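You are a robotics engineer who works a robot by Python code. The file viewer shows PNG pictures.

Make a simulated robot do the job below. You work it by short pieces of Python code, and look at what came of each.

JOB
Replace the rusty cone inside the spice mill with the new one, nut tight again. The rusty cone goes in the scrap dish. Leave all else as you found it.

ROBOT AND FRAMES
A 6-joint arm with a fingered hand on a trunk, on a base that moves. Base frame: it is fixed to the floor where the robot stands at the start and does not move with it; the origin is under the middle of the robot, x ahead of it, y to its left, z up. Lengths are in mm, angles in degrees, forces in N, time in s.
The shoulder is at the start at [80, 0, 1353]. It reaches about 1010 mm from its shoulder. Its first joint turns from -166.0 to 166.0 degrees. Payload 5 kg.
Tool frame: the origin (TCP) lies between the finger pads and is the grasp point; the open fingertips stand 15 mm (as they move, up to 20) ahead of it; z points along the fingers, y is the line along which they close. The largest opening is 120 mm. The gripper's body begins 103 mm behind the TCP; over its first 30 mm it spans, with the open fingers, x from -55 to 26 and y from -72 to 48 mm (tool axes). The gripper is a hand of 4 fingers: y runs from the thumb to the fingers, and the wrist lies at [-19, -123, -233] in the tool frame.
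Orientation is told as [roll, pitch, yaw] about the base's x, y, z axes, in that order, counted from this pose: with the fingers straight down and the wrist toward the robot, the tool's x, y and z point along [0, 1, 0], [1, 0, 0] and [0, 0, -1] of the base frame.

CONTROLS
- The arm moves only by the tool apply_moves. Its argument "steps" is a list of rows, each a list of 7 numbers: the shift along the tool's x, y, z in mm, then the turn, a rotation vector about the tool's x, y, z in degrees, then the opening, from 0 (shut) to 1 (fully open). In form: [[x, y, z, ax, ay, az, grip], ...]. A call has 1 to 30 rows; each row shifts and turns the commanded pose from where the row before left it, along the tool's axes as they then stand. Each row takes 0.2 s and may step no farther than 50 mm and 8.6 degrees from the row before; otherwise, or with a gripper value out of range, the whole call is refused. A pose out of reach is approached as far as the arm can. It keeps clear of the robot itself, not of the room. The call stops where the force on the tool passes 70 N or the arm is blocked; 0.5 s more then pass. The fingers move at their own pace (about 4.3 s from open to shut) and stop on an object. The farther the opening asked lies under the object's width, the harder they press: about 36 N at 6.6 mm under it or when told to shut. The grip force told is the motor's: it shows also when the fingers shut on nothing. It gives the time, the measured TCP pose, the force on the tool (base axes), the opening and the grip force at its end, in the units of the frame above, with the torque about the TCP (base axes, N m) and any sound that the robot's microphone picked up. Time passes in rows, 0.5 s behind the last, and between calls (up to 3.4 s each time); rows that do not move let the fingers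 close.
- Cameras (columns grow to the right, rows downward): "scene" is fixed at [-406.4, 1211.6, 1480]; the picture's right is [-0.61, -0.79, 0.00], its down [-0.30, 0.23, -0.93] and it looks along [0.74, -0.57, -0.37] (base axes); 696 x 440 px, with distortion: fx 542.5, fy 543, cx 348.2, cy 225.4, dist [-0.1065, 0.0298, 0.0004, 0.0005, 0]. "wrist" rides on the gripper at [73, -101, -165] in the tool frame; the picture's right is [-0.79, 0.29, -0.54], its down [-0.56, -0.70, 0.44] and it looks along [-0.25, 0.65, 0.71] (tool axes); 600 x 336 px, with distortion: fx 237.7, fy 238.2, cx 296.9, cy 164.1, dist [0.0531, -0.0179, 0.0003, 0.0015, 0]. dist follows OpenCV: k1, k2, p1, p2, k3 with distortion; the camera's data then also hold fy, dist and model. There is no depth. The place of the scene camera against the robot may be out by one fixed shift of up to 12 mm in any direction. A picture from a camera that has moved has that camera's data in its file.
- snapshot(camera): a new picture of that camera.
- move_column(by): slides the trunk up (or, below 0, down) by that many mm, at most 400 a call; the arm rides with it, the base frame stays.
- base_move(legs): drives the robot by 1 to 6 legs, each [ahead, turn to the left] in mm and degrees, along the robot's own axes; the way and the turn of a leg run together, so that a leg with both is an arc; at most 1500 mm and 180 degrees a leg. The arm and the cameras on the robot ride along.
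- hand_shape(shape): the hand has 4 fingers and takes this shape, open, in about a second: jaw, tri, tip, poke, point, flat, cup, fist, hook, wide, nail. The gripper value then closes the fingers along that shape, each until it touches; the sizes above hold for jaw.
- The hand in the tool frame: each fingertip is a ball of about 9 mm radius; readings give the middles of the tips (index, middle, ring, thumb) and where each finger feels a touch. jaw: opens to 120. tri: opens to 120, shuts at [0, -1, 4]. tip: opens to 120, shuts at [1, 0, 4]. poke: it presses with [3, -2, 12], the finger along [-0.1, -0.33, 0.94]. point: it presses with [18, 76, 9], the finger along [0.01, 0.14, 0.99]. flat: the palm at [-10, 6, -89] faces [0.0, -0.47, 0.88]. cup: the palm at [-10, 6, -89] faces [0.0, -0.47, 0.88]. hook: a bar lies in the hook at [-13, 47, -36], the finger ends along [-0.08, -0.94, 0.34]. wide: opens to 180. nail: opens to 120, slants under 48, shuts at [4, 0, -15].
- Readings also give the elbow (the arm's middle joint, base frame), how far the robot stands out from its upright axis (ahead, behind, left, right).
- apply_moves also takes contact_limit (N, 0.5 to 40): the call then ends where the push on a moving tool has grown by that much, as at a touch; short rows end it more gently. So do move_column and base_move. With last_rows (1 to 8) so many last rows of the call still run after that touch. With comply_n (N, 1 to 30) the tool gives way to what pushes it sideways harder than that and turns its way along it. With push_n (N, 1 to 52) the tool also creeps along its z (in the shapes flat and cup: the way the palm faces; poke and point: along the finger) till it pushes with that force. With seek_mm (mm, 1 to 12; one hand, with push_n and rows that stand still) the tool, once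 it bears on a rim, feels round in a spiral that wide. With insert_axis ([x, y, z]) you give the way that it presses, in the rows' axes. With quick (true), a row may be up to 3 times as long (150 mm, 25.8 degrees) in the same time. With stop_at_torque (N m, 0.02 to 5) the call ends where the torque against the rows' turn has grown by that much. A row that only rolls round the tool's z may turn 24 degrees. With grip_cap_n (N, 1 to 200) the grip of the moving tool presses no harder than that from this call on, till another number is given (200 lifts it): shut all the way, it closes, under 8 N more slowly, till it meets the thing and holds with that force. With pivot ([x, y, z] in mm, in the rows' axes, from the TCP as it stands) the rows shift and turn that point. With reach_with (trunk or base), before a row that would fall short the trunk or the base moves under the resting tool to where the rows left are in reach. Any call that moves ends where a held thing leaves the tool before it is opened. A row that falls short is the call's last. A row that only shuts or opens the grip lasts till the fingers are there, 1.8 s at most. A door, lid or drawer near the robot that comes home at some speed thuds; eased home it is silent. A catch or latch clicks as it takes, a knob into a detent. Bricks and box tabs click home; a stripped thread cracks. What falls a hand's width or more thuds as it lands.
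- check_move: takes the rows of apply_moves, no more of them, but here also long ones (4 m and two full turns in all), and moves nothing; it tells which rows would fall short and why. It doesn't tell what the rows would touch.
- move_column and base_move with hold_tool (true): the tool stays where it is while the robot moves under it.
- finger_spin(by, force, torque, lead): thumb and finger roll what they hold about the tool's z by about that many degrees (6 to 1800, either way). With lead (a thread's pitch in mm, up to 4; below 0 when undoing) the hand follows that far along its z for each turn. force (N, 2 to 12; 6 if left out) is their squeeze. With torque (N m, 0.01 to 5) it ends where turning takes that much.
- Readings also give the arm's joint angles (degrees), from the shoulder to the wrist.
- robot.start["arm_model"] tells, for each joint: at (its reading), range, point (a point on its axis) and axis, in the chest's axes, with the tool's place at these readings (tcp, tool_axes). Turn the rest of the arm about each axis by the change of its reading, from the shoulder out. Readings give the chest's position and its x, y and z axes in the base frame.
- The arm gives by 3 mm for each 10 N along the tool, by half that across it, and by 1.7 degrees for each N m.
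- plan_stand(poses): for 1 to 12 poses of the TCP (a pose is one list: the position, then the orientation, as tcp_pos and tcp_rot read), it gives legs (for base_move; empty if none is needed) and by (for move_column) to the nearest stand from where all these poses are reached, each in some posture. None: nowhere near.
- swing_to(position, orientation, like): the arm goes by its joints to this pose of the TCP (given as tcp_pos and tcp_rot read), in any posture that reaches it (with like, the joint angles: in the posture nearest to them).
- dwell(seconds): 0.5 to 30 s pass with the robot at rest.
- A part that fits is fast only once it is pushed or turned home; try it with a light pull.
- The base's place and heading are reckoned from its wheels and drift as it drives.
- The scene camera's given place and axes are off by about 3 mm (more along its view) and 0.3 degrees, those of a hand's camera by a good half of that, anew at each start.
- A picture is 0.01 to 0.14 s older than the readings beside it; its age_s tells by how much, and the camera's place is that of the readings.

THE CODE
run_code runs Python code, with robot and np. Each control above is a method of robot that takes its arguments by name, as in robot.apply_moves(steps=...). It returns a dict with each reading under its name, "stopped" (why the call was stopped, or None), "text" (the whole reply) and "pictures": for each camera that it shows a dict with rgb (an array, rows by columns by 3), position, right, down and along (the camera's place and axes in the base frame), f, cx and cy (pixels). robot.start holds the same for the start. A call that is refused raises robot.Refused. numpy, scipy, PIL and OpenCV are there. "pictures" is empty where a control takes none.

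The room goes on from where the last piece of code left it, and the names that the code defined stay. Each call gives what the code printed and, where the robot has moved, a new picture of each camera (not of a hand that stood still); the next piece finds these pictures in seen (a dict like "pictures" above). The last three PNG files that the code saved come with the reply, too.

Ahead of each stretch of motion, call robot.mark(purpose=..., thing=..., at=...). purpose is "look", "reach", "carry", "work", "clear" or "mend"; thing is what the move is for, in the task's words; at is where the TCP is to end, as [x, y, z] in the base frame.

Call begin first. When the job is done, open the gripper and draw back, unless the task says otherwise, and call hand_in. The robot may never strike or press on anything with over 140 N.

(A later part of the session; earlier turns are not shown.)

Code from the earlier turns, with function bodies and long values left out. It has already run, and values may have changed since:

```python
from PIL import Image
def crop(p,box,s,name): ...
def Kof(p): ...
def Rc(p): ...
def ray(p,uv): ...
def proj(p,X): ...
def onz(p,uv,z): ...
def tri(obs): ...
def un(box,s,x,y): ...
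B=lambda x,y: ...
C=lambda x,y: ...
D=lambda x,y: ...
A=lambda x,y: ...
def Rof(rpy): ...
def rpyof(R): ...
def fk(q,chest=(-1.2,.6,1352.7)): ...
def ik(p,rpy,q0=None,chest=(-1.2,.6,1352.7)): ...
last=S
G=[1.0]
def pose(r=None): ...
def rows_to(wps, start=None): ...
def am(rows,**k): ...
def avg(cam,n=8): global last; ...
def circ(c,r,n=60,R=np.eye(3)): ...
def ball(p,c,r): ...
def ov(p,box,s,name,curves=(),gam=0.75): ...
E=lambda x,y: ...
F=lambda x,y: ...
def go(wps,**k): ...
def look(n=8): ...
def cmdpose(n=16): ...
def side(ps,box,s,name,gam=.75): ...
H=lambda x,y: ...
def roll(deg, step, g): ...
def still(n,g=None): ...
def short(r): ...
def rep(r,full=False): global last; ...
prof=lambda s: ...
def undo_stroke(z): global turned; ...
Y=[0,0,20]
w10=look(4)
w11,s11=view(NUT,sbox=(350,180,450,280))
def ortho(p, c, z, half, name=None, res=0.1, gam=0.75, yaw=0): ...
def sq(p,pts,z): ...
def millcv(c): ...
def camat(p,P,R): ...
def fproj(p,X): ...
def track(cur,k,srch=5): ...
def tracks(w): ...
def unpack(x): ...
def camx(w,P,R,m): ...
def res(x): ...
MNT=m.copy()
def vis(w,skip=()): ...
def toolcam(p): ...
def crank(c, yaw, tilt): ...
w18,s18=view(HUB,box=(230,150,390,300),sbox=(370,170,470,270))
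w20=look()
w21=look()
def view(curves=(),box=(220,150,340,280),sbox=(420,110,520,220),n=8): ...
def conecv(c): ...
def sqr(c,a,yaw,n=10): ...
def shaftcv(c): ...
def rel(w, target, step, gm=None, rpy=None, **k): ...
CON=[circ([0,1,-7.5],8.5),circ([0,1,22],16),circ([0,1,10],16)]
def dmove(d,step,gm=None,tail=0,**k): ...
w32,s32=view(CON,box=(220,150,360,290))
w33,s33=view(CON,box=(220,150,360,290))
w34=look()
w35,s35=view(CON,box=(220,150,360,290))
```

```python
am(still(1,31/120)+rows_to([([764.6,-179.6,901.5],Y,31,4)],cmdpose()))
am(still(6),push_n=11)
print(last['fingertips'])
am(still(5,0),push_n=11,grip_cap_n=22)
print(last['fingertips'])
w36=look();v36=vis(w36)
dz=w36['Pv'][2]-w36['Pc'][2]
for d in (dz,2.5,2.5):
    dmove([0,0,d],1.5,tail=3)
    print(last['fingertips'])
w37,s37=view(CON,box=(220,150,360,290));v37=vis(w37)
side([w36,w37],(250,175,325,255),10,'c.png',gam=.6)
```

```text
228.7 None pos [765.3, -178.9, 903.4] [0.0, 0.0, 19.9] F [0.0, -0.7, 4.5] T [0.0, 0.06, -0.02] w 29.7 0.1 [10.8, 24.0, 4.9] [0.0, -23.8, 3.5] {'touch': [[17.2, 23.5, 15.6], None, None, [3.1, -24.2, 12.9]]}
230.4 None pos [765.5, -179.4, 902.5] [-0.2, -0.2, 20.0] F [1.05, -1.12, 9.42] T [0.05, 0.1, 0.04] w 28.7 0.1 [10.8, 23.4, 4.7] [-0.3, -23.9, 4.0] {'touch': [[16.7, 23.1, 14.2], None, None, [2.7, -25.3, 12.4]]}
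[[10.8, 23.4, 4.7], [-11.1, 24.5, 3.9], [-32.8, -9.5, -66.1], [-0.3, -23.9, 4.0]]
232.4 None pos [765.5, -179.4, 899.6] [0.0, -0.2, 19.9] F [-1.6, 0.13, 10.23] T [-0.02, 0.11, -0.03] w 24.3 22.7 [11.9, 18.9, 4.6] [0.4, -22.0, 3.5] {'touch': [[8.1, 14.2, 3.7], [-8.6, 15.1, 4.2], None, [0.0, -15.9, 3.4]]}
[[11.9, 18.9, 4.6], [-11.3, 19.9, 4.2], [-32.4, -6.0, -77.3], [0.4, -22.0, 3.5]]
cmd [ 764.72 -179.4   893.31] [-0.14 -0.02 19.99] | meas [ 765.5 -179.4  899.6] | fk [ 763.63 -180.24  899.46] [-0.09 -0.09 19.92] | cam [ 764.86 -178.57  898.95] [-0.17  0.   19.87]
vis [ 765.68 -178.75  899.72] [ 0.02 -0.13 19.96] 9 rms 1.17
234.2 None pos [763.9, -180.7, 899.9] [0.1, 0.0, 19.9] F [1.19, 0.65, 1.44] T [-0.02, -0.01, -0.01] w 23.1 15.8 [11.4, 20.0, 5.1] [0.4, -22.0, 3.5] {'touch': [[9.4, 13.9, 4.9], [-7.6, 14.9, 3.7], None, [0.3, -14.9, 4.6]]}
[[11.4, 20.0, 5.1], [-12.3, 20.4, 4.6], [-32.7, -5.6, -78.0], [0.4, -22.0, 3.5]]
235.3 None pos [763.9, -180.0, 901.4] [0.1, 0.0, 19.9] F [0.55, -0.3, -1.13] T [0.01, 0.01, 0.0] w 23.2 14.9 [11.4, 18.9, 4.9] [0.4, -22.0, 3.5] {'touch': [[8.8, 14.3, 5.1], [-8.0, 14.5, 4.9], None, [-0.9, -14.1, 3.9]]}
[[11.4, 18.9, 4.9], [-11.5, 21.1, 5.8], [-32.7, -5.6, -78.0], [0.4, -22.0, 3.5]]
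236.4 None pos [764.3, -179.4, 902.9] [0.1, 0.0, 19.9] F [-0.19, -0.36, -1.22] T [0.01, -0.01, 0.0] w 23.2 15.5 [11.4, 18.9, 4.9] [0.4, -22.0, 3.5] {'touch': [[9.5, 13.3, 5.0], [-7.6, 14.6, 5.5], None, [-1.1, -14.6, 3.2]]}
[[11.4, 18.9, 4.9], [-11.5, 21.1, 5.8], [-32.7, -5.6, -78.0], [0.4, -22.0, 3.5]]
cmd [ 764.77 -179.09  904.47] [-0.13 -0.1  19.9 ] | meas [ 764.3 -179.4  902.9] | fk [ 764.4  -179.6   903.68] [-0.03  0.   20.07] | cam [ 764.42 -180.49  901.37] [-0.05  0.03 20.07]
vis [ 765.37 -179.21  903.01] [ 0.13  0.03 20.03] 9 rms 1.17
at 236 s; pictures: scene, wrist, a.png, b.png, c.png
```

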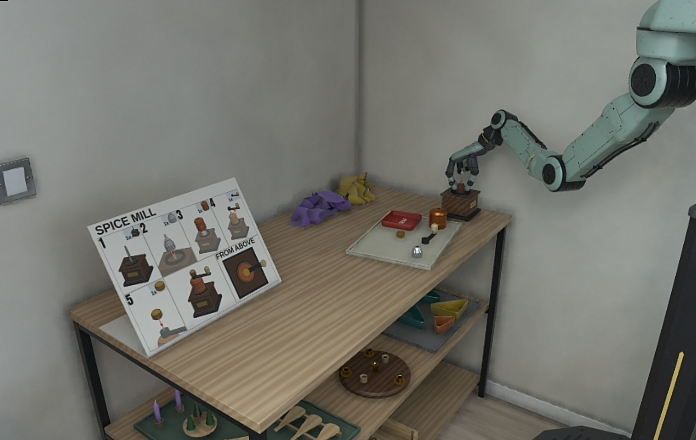

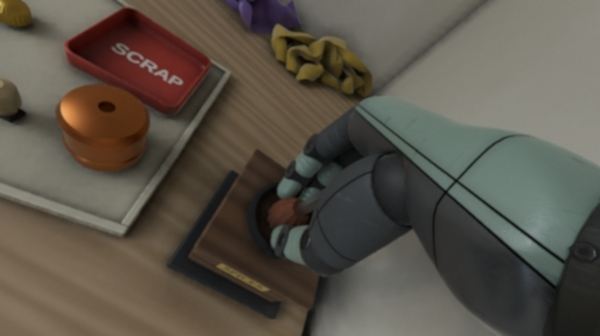

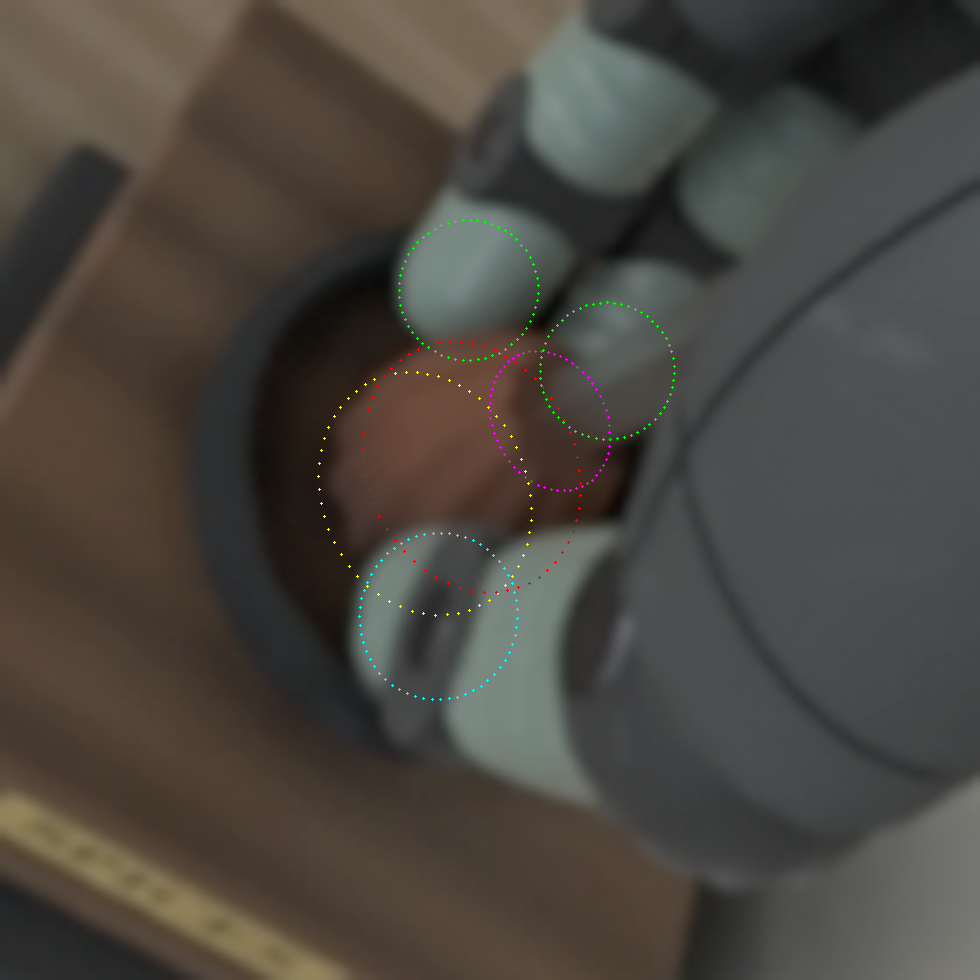

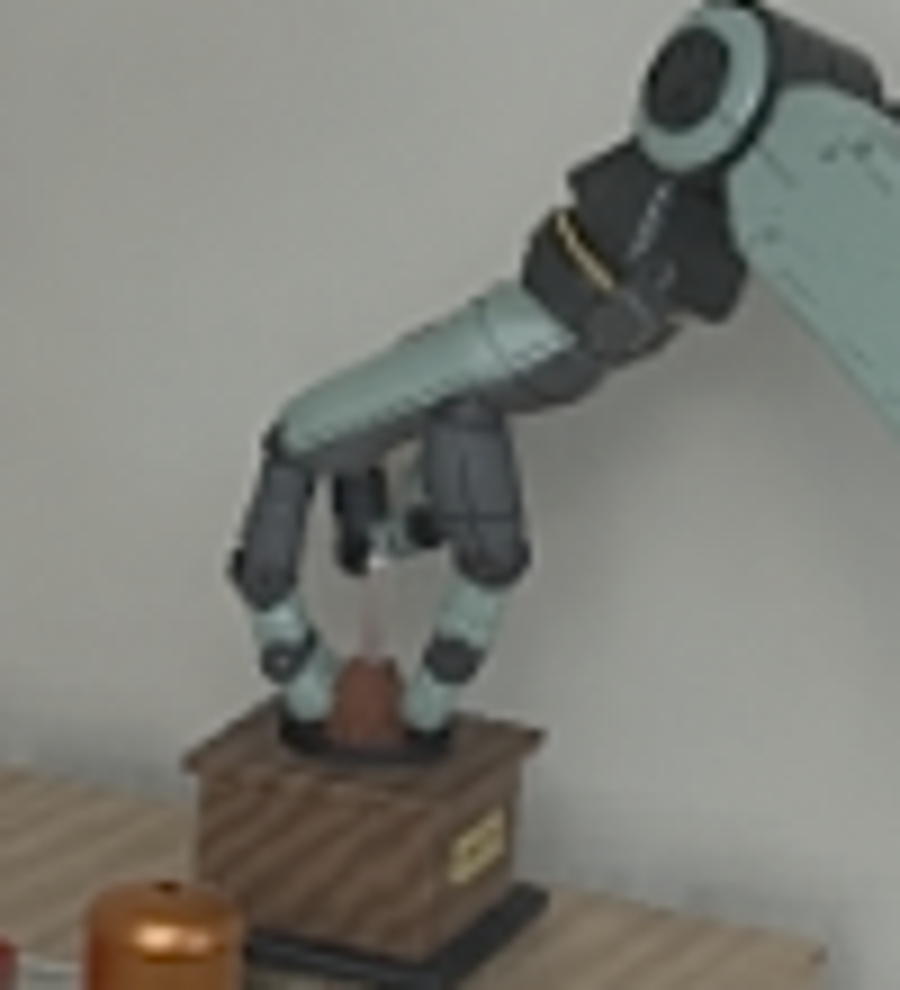

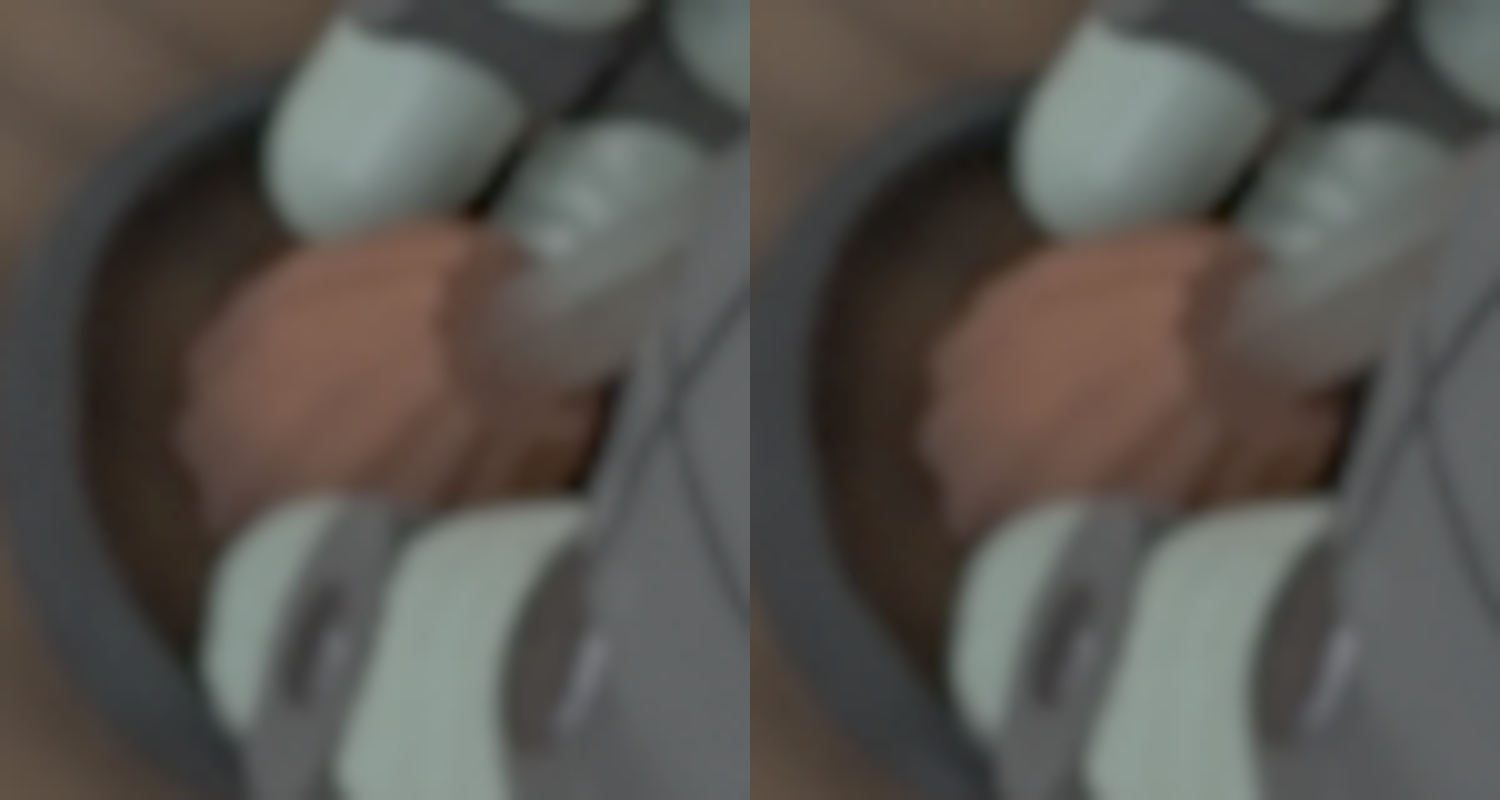

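```python
robot.mark(purpose='carry',thing='rusty cone',at=[808,54,832])
go([([765.0,-179.3,996],Y,0,5)],contact_limit=6)
w38,s38=view(CON,box=(220,150,360,290));v38=vis(w38)
side([w36,w38],(250,175,325,255),10,'c.png',gam=.6)
```

```text
240.7 None pos [764.8, -180.3, 996.1] [0.2, 0.0, 19.9] F [-0.4, 0.2, -1.5] T [0.03, -0.03, 0.0] w 22.7 22.0 [11.2, 18.6, 5.3] [0.4, -22.0, 3.5] {'touch': [[8.2, 13.5, 5.3], [-7.5, 14.6, 5.3], None, [-1.2, -15.1, 4.3]]}
cmd [ 764.84 -179.11  995.84] [ 0.06 -0.04 20.06] | meas [ 764.8 -180.3  996.1] | fk [ 764.57 -180.7   996.99] [-0.01 -0.05 19.95] | cam [ 764.42 -180.12  994.05] [-0.01  0.02 20.07]
vis [ 765.07 -180.35  994.95] [ 0.16  0.01 20.01] 10 rms 0.77
at 241 s; pictures: scene, wrist, a.png, b.png, c.png
```

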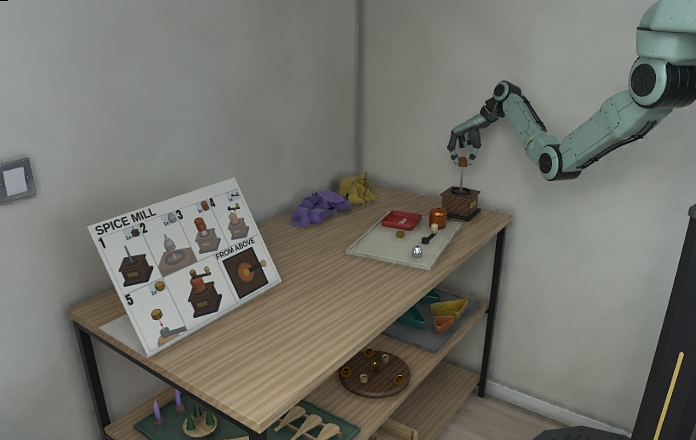

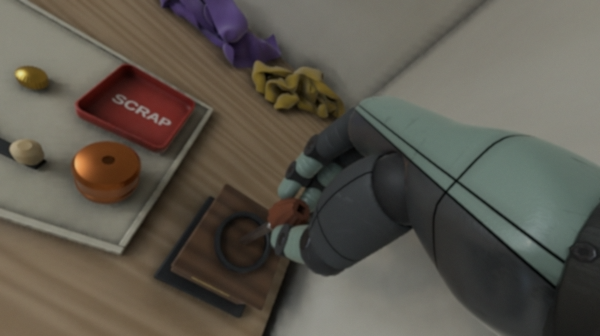

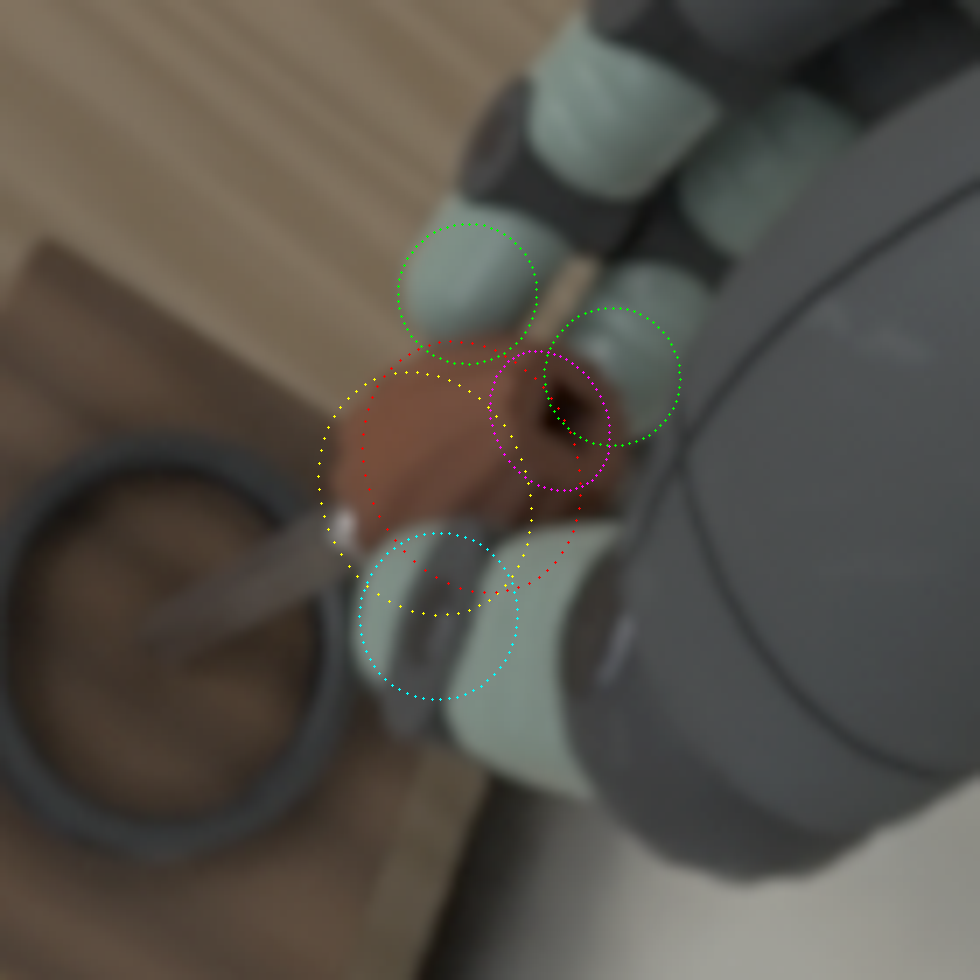

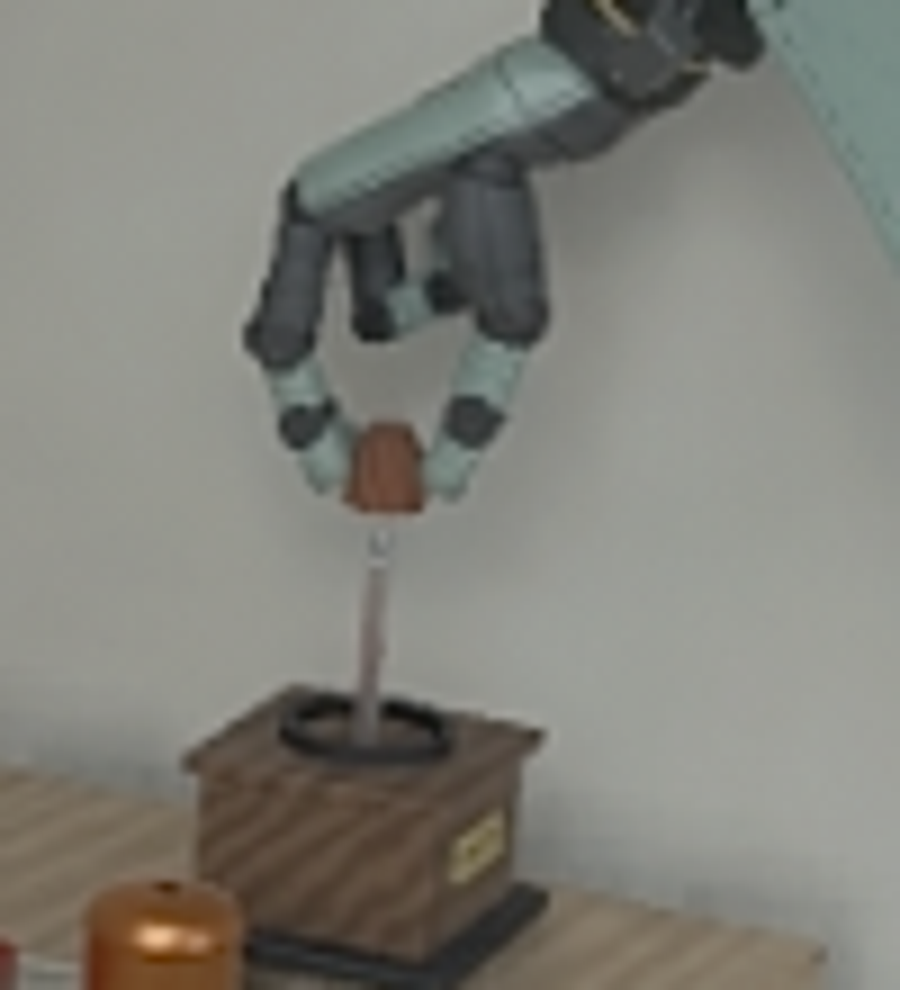

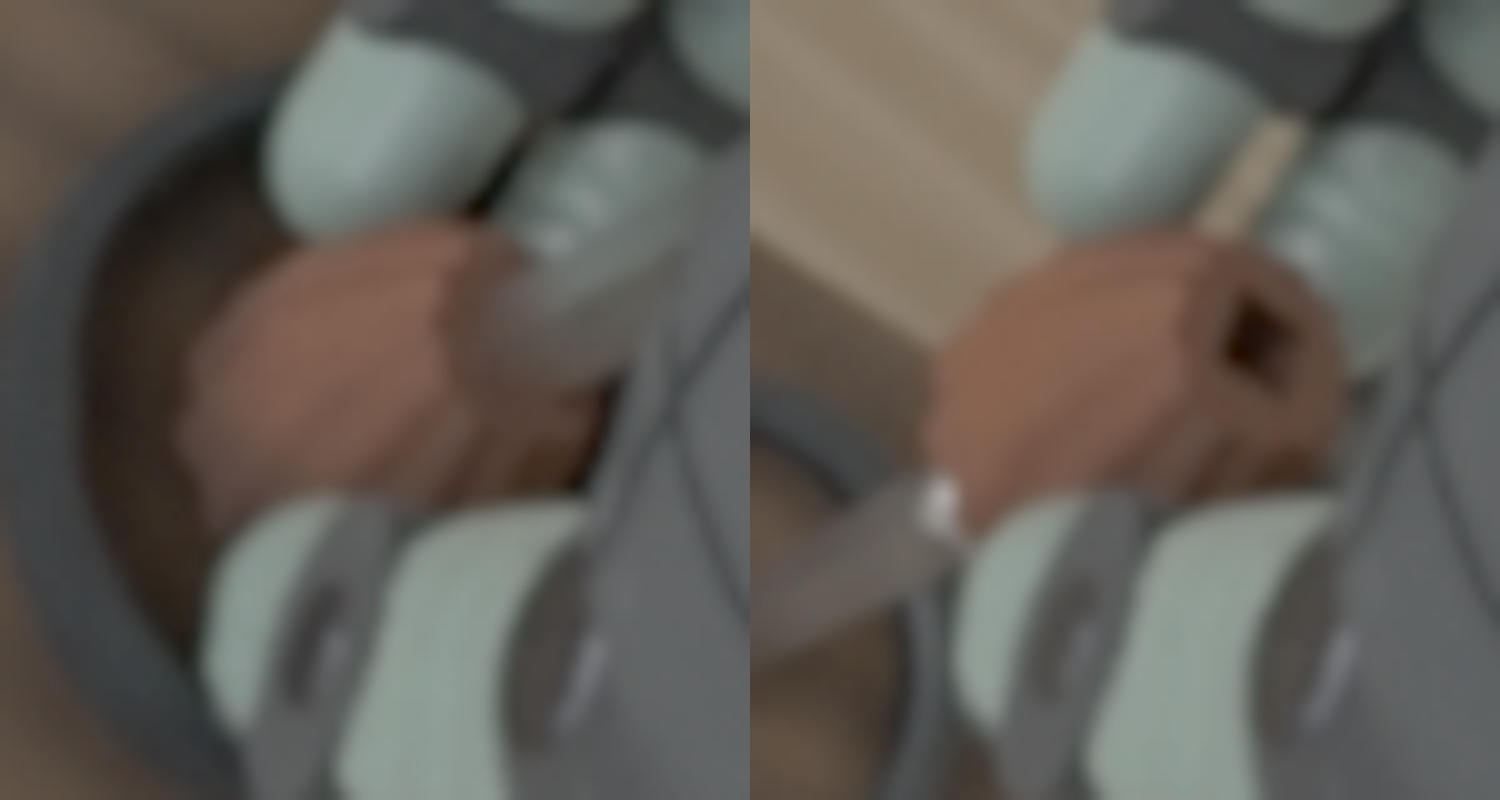

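```python
Y2=[0,0,27.3]
go([([772,-145,998],Y,0,18),([797,5,950],[0,0,25],0,34),([807,55,895],Y2,0,26),([807,55,843],Y2,0,14)])
go([([807,55,822],Y2,0,2.6)],contact_limit=2.5)
w39,s39=view(CON,box=(180,110,400,330),sbox=(360,160,460,260))
```

```text
244.1 None pos [808.0, 53.5, 844.1] [0.1, 0.1, 27.0] F [-0.1, 0.3, -1.3] T [-0.06, 0.02, -0.02] w 22.6 22.6 [11.2, 18.6, 5.3] [0.4, -22.0, 3.5] {'touch': [[7.6, 14.5, 5.5], [-8.5, 15.4, 4.5], None, [-1.2, -14.6, 4.2]]}
245.8 stopped in row 6: the force on the tool changed by as much as was asked; the commanded pose now lies on the row's line, as far along as the tool got pos [806.4, 54.9, 832.2] [0.1, 0.1, 27.0] F [0.7, 0.0, -1.7] T [0.0, 0.01, 0.01] w 22.8 21.9 [11.2, 18.6, 5.3] [-1.0, -22.2, 2.6] {'touch': [[8.2, 14.5, 4.9], [-8.6, 15.0, 4.6], None, [-1.3, -15.3, 4.1]], 'stopped in row 6': "the force on the tool changed by as much as was asked; the commanded pose now lies on the row's line, as far along as the tool got"}
cmd [807.42  55.09 832.21] [ 0.1   0.09 27.4 ] | meas [806.4  54.9 832.2] | fk [805.82  54.92 832.  ] [ 0.12  0.14 27.05] | cam [807.25  54.64 830.7 ] [ 0.03  0.12 27.02]
at 246 s; pictures: scene, wrist, a.png, b.png
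```

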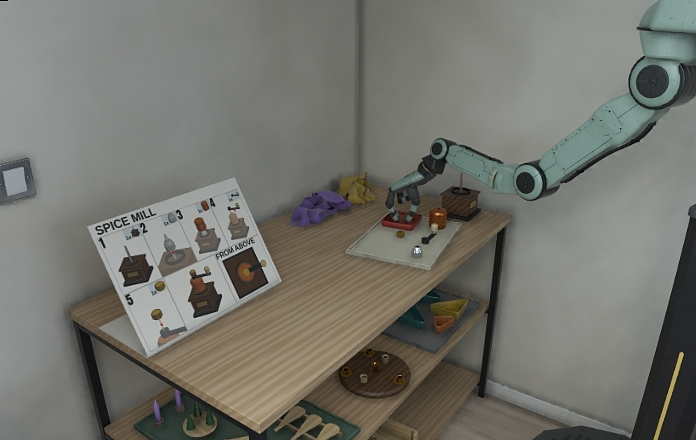

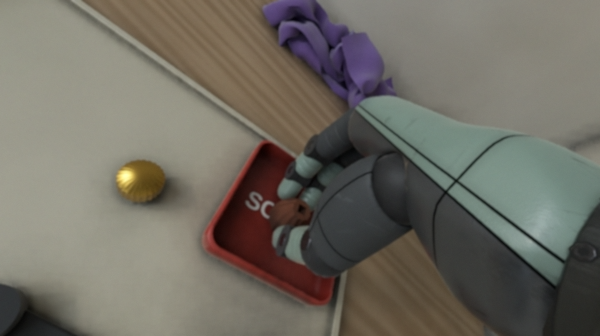

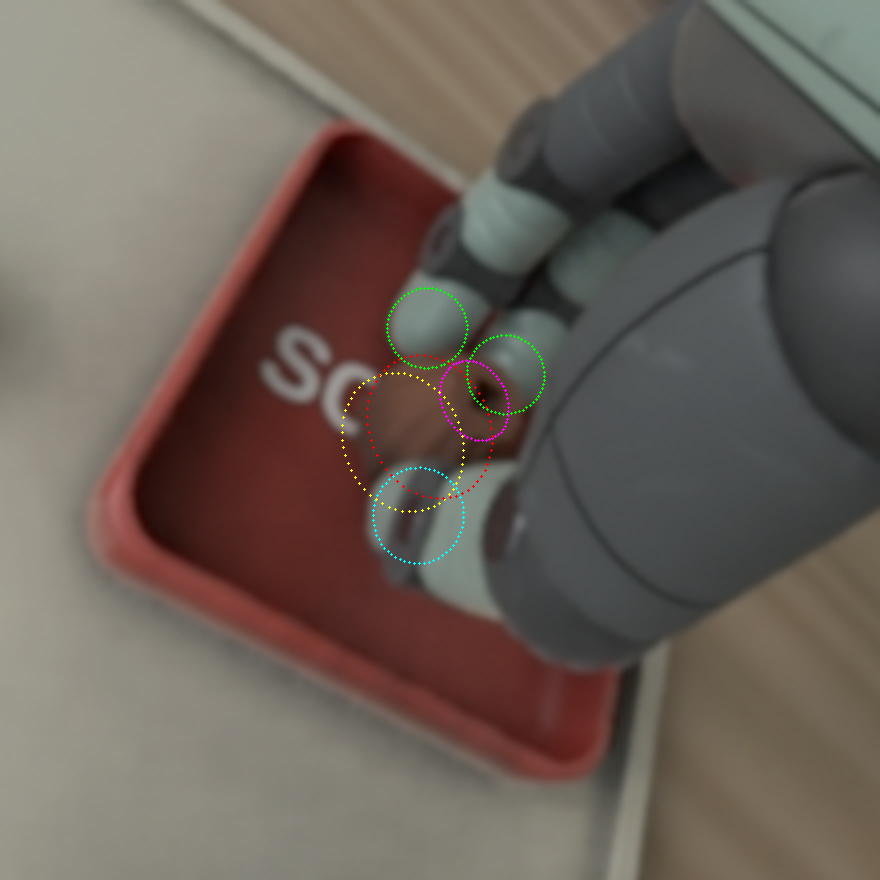

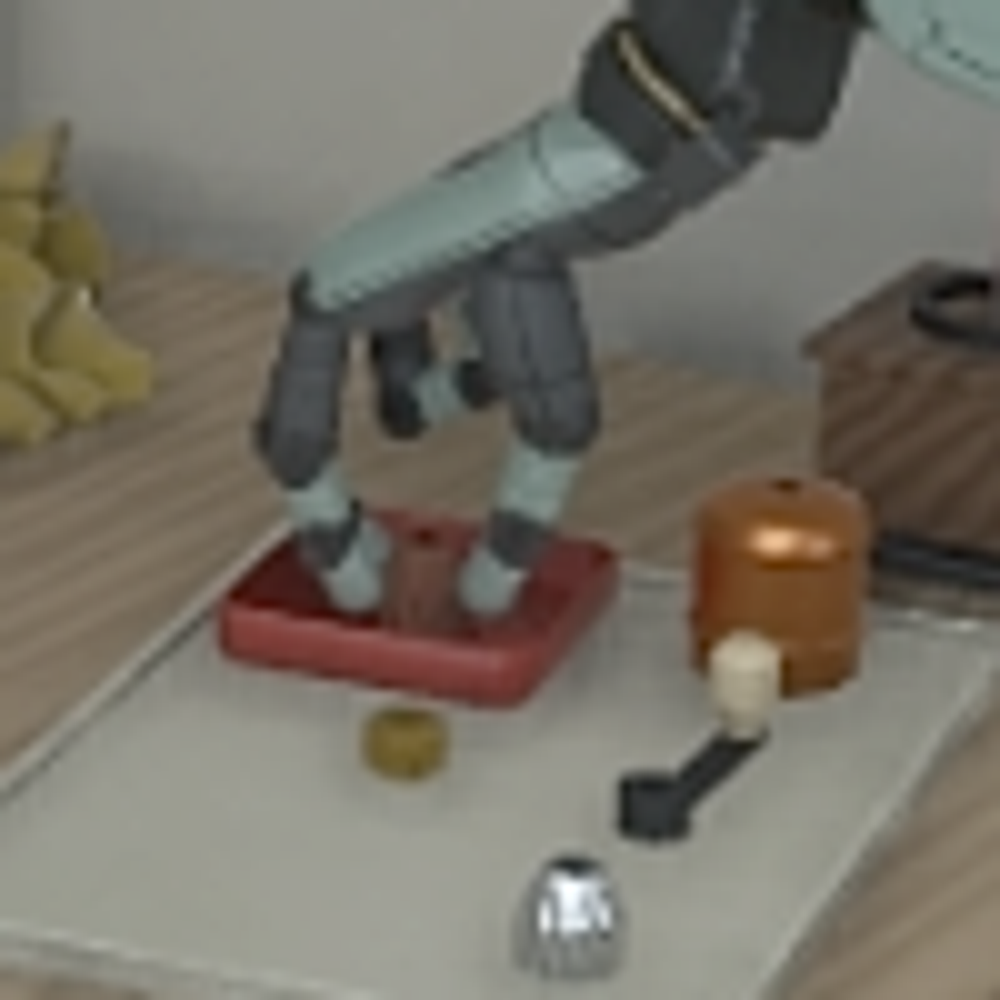

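```python
robot.mark(purpose='clear',thing='rusty cone',at=[807,55,870])
am([[0,0,.8,0,0,0,0]]+still(1,38/120))
robot.mark(purpose='reach',thing='new cone',at=[597.5,192,825.5])
go([([807,55,868],Y2,38,13),([770,85,895],Y2,46,28),([630,175,895],Y2,46,42),([597.5,192,878],Y2,46,20),([597.5,192,858],Y2,46,10)])
w40,s40=view(box=(230,170,330,270),sbox=(360,170,460,270))
def mcam(w):
    v=dict(w);v.update(camx(w,w['P'],w['R'],MNT));return v
ims=[ortho(mcam(w),[597,192],839.3,12.5,res=.05,yaw=27) for w in (w10,w11,w18,w20,w21,w40)]
Image.fromarray(np.vstack([np.hstack(ims[:3]),np.hstack(ims[3:])])).save('c.png')
```

```text
247.4 None pos [805.4, 54.7, 831.4] [0.1, 0.1, 27.0] F [0.1, 0.1, 0.2] T [-0.02, -0.01, 0.01] w 36.5 0.1 [12.2, 29.2, 5.5] [-0.4, -29.1, 4.0] {}
250.6 None pos [596.7, 192.3, 857.7] [0.1, -0.1, 27.5] F [-0.3, 0.3, -0.3] T [0.01, 0.02, 0.01] w 42.7 0.0 [11.8, 31.2, 5.3] [-1.8, -33.0, 4.9] {}
cmd [596.97 191.49 857.94] [ 0.06 -0.13 27.4 ] | meas [596.7 192.3 857.7] | fk [597.45 192.25 858.96] [ 0.05 -0.05 27.54] | cam [597.52 191.47 856.25] [-0.05  0.13 27.62]
at 251 s; pictures: scene, wrist, a.png, b.png, c.png
```

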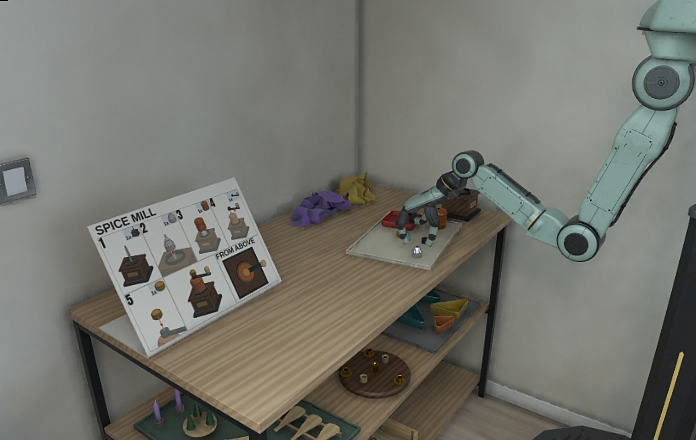

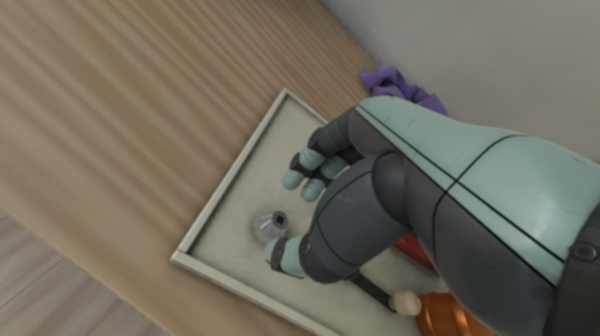

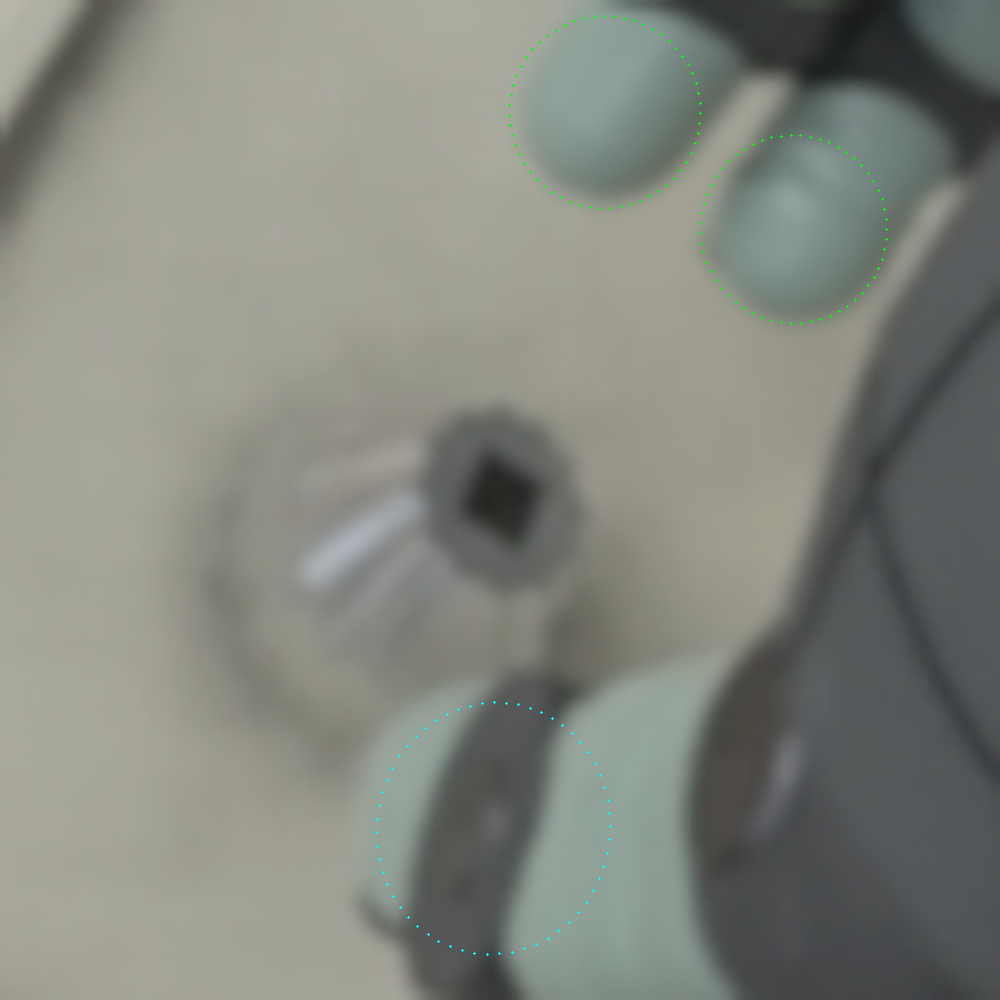

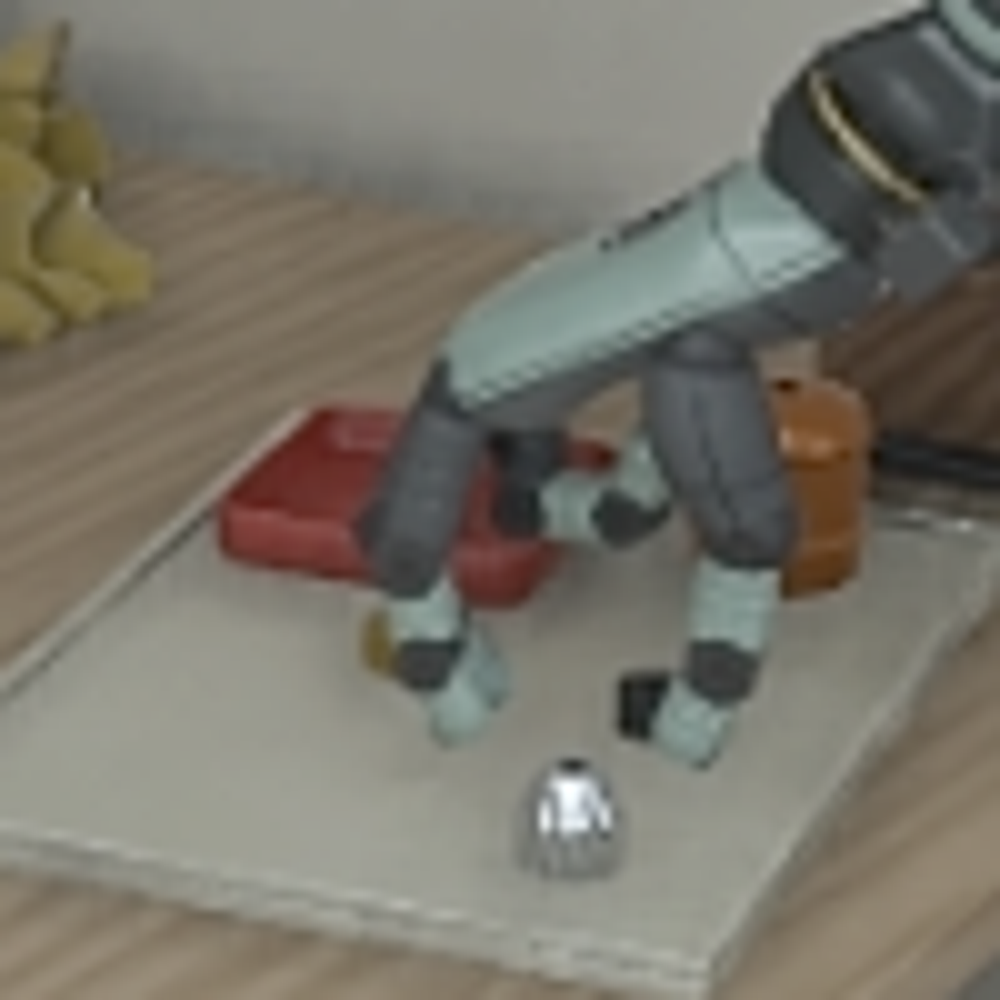

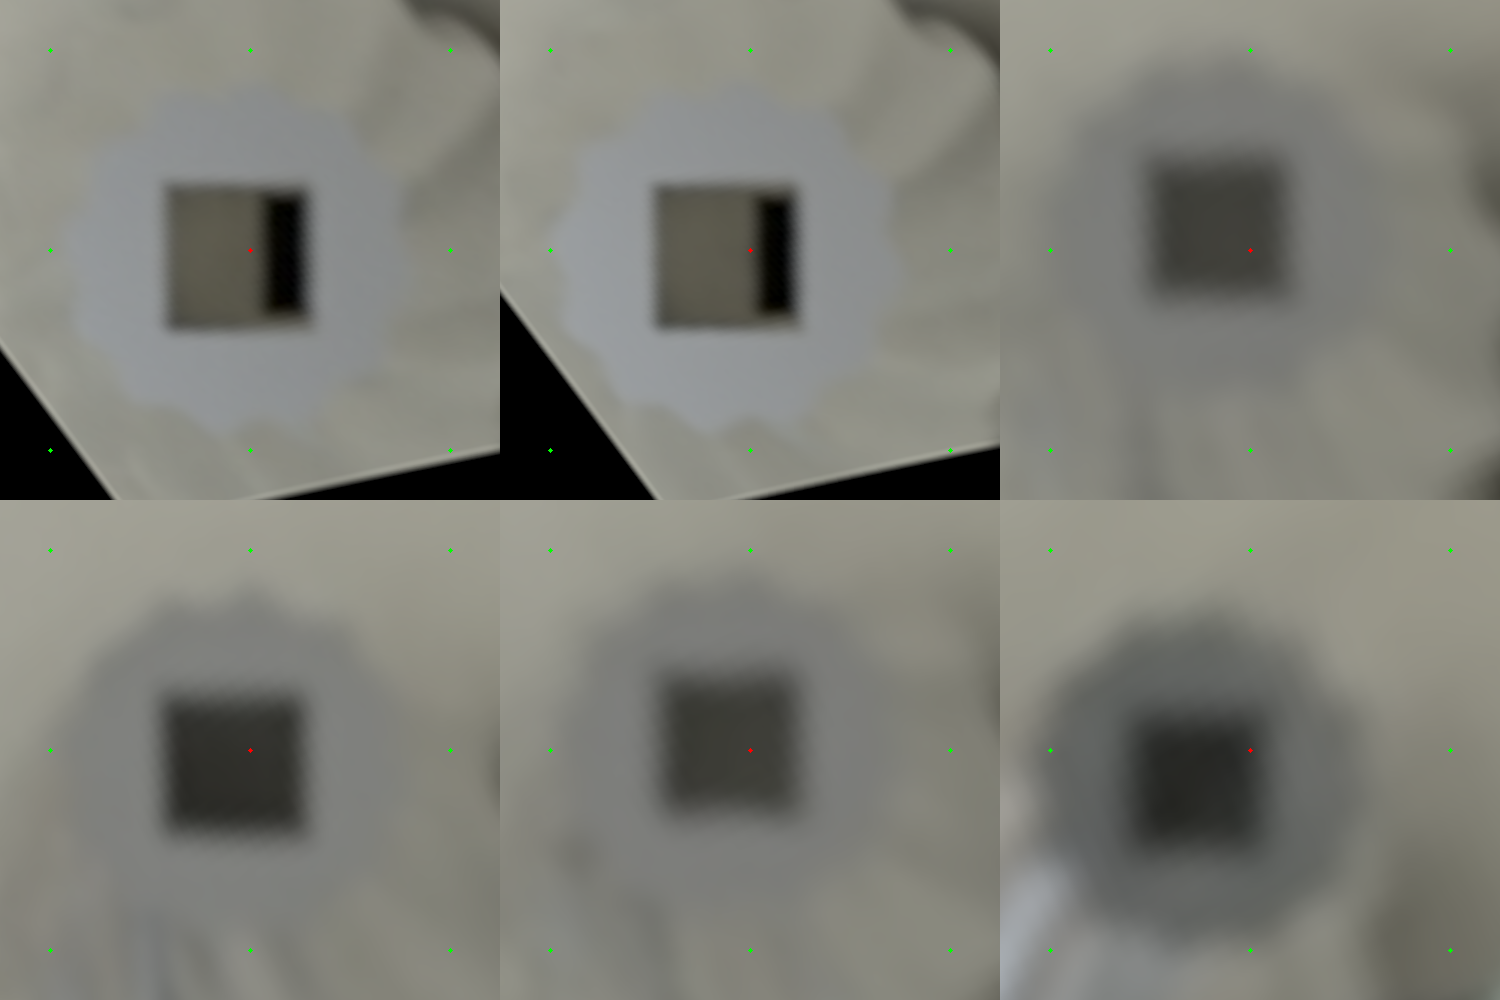

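```python
go([([595.7,192.6,825.7],Y2,38,8)])
w41=look()
am(still(4,0),grip_cap_n=20)
print(last['fingertips'])
CON2=[sqr([0,0,-13.3],7.3,0),circ([0,0,-13.3],8.3),circ([0,0,16.3],16.3)]
w42,s42=view(CON2,box=(250,165,340,255),sbox=(360,170,460,270))
side([w41,w42,w36],(260,180,320,245),10,'c.png',gam=.7)
```

```text
252.0 None pos [594.8, 192.6, 825.9] [0.1, -0.1, 27.5] F [-0.3, -0.8, 0.6] T [-0.02, 0.02, -0.03] w 36.7 0.1 [12.4, 27.7, 4.8] [-0.3, -29.0, 3.5] {}
cmd [596.09 192.6  825.31] [-0.07  0.06 27.34] | meas [594.8 192.6 825.9] | fk [594.46 192.81 825.91] [ 0.11  0.03 27.48] | cam [594.92 192.77 824.45] [-0.02  0.06 27.63]
253.9 None pos [595.0, 192.7, 825.7] [0.0, -0.1, 27.5] F [-0.28, -0.01, 0.32] T [0.03, 0.01, -0.02] w 22.9 20.3 [11.1, 20.4, 5.7] [0.4, -21.7, 3.6] {'touch': [[8.5, 15.0, 5.0], [-7.8, 14.3, 4.2], None, [-0.1, -15.0, 3.1]]}
[[11.1, 20.4, 5.7], [-11.4, 20.4, 3.6], [-33.7, -7.3, -76.1], [0.4, -21.7, 3.6]]
cmd [595.9  192.22 825.78] [-0.13  0.06 27.33] | meas [595.  192.7 825.7] | fk [594.99 192.52 825.27] [ 0.03  0.05 27.43] | cam [595.15 192.52 824.38] [-0.02  0.04 27.62]
at 254 s; pictures: scene, wrist, a.png, b.png, c.png
```

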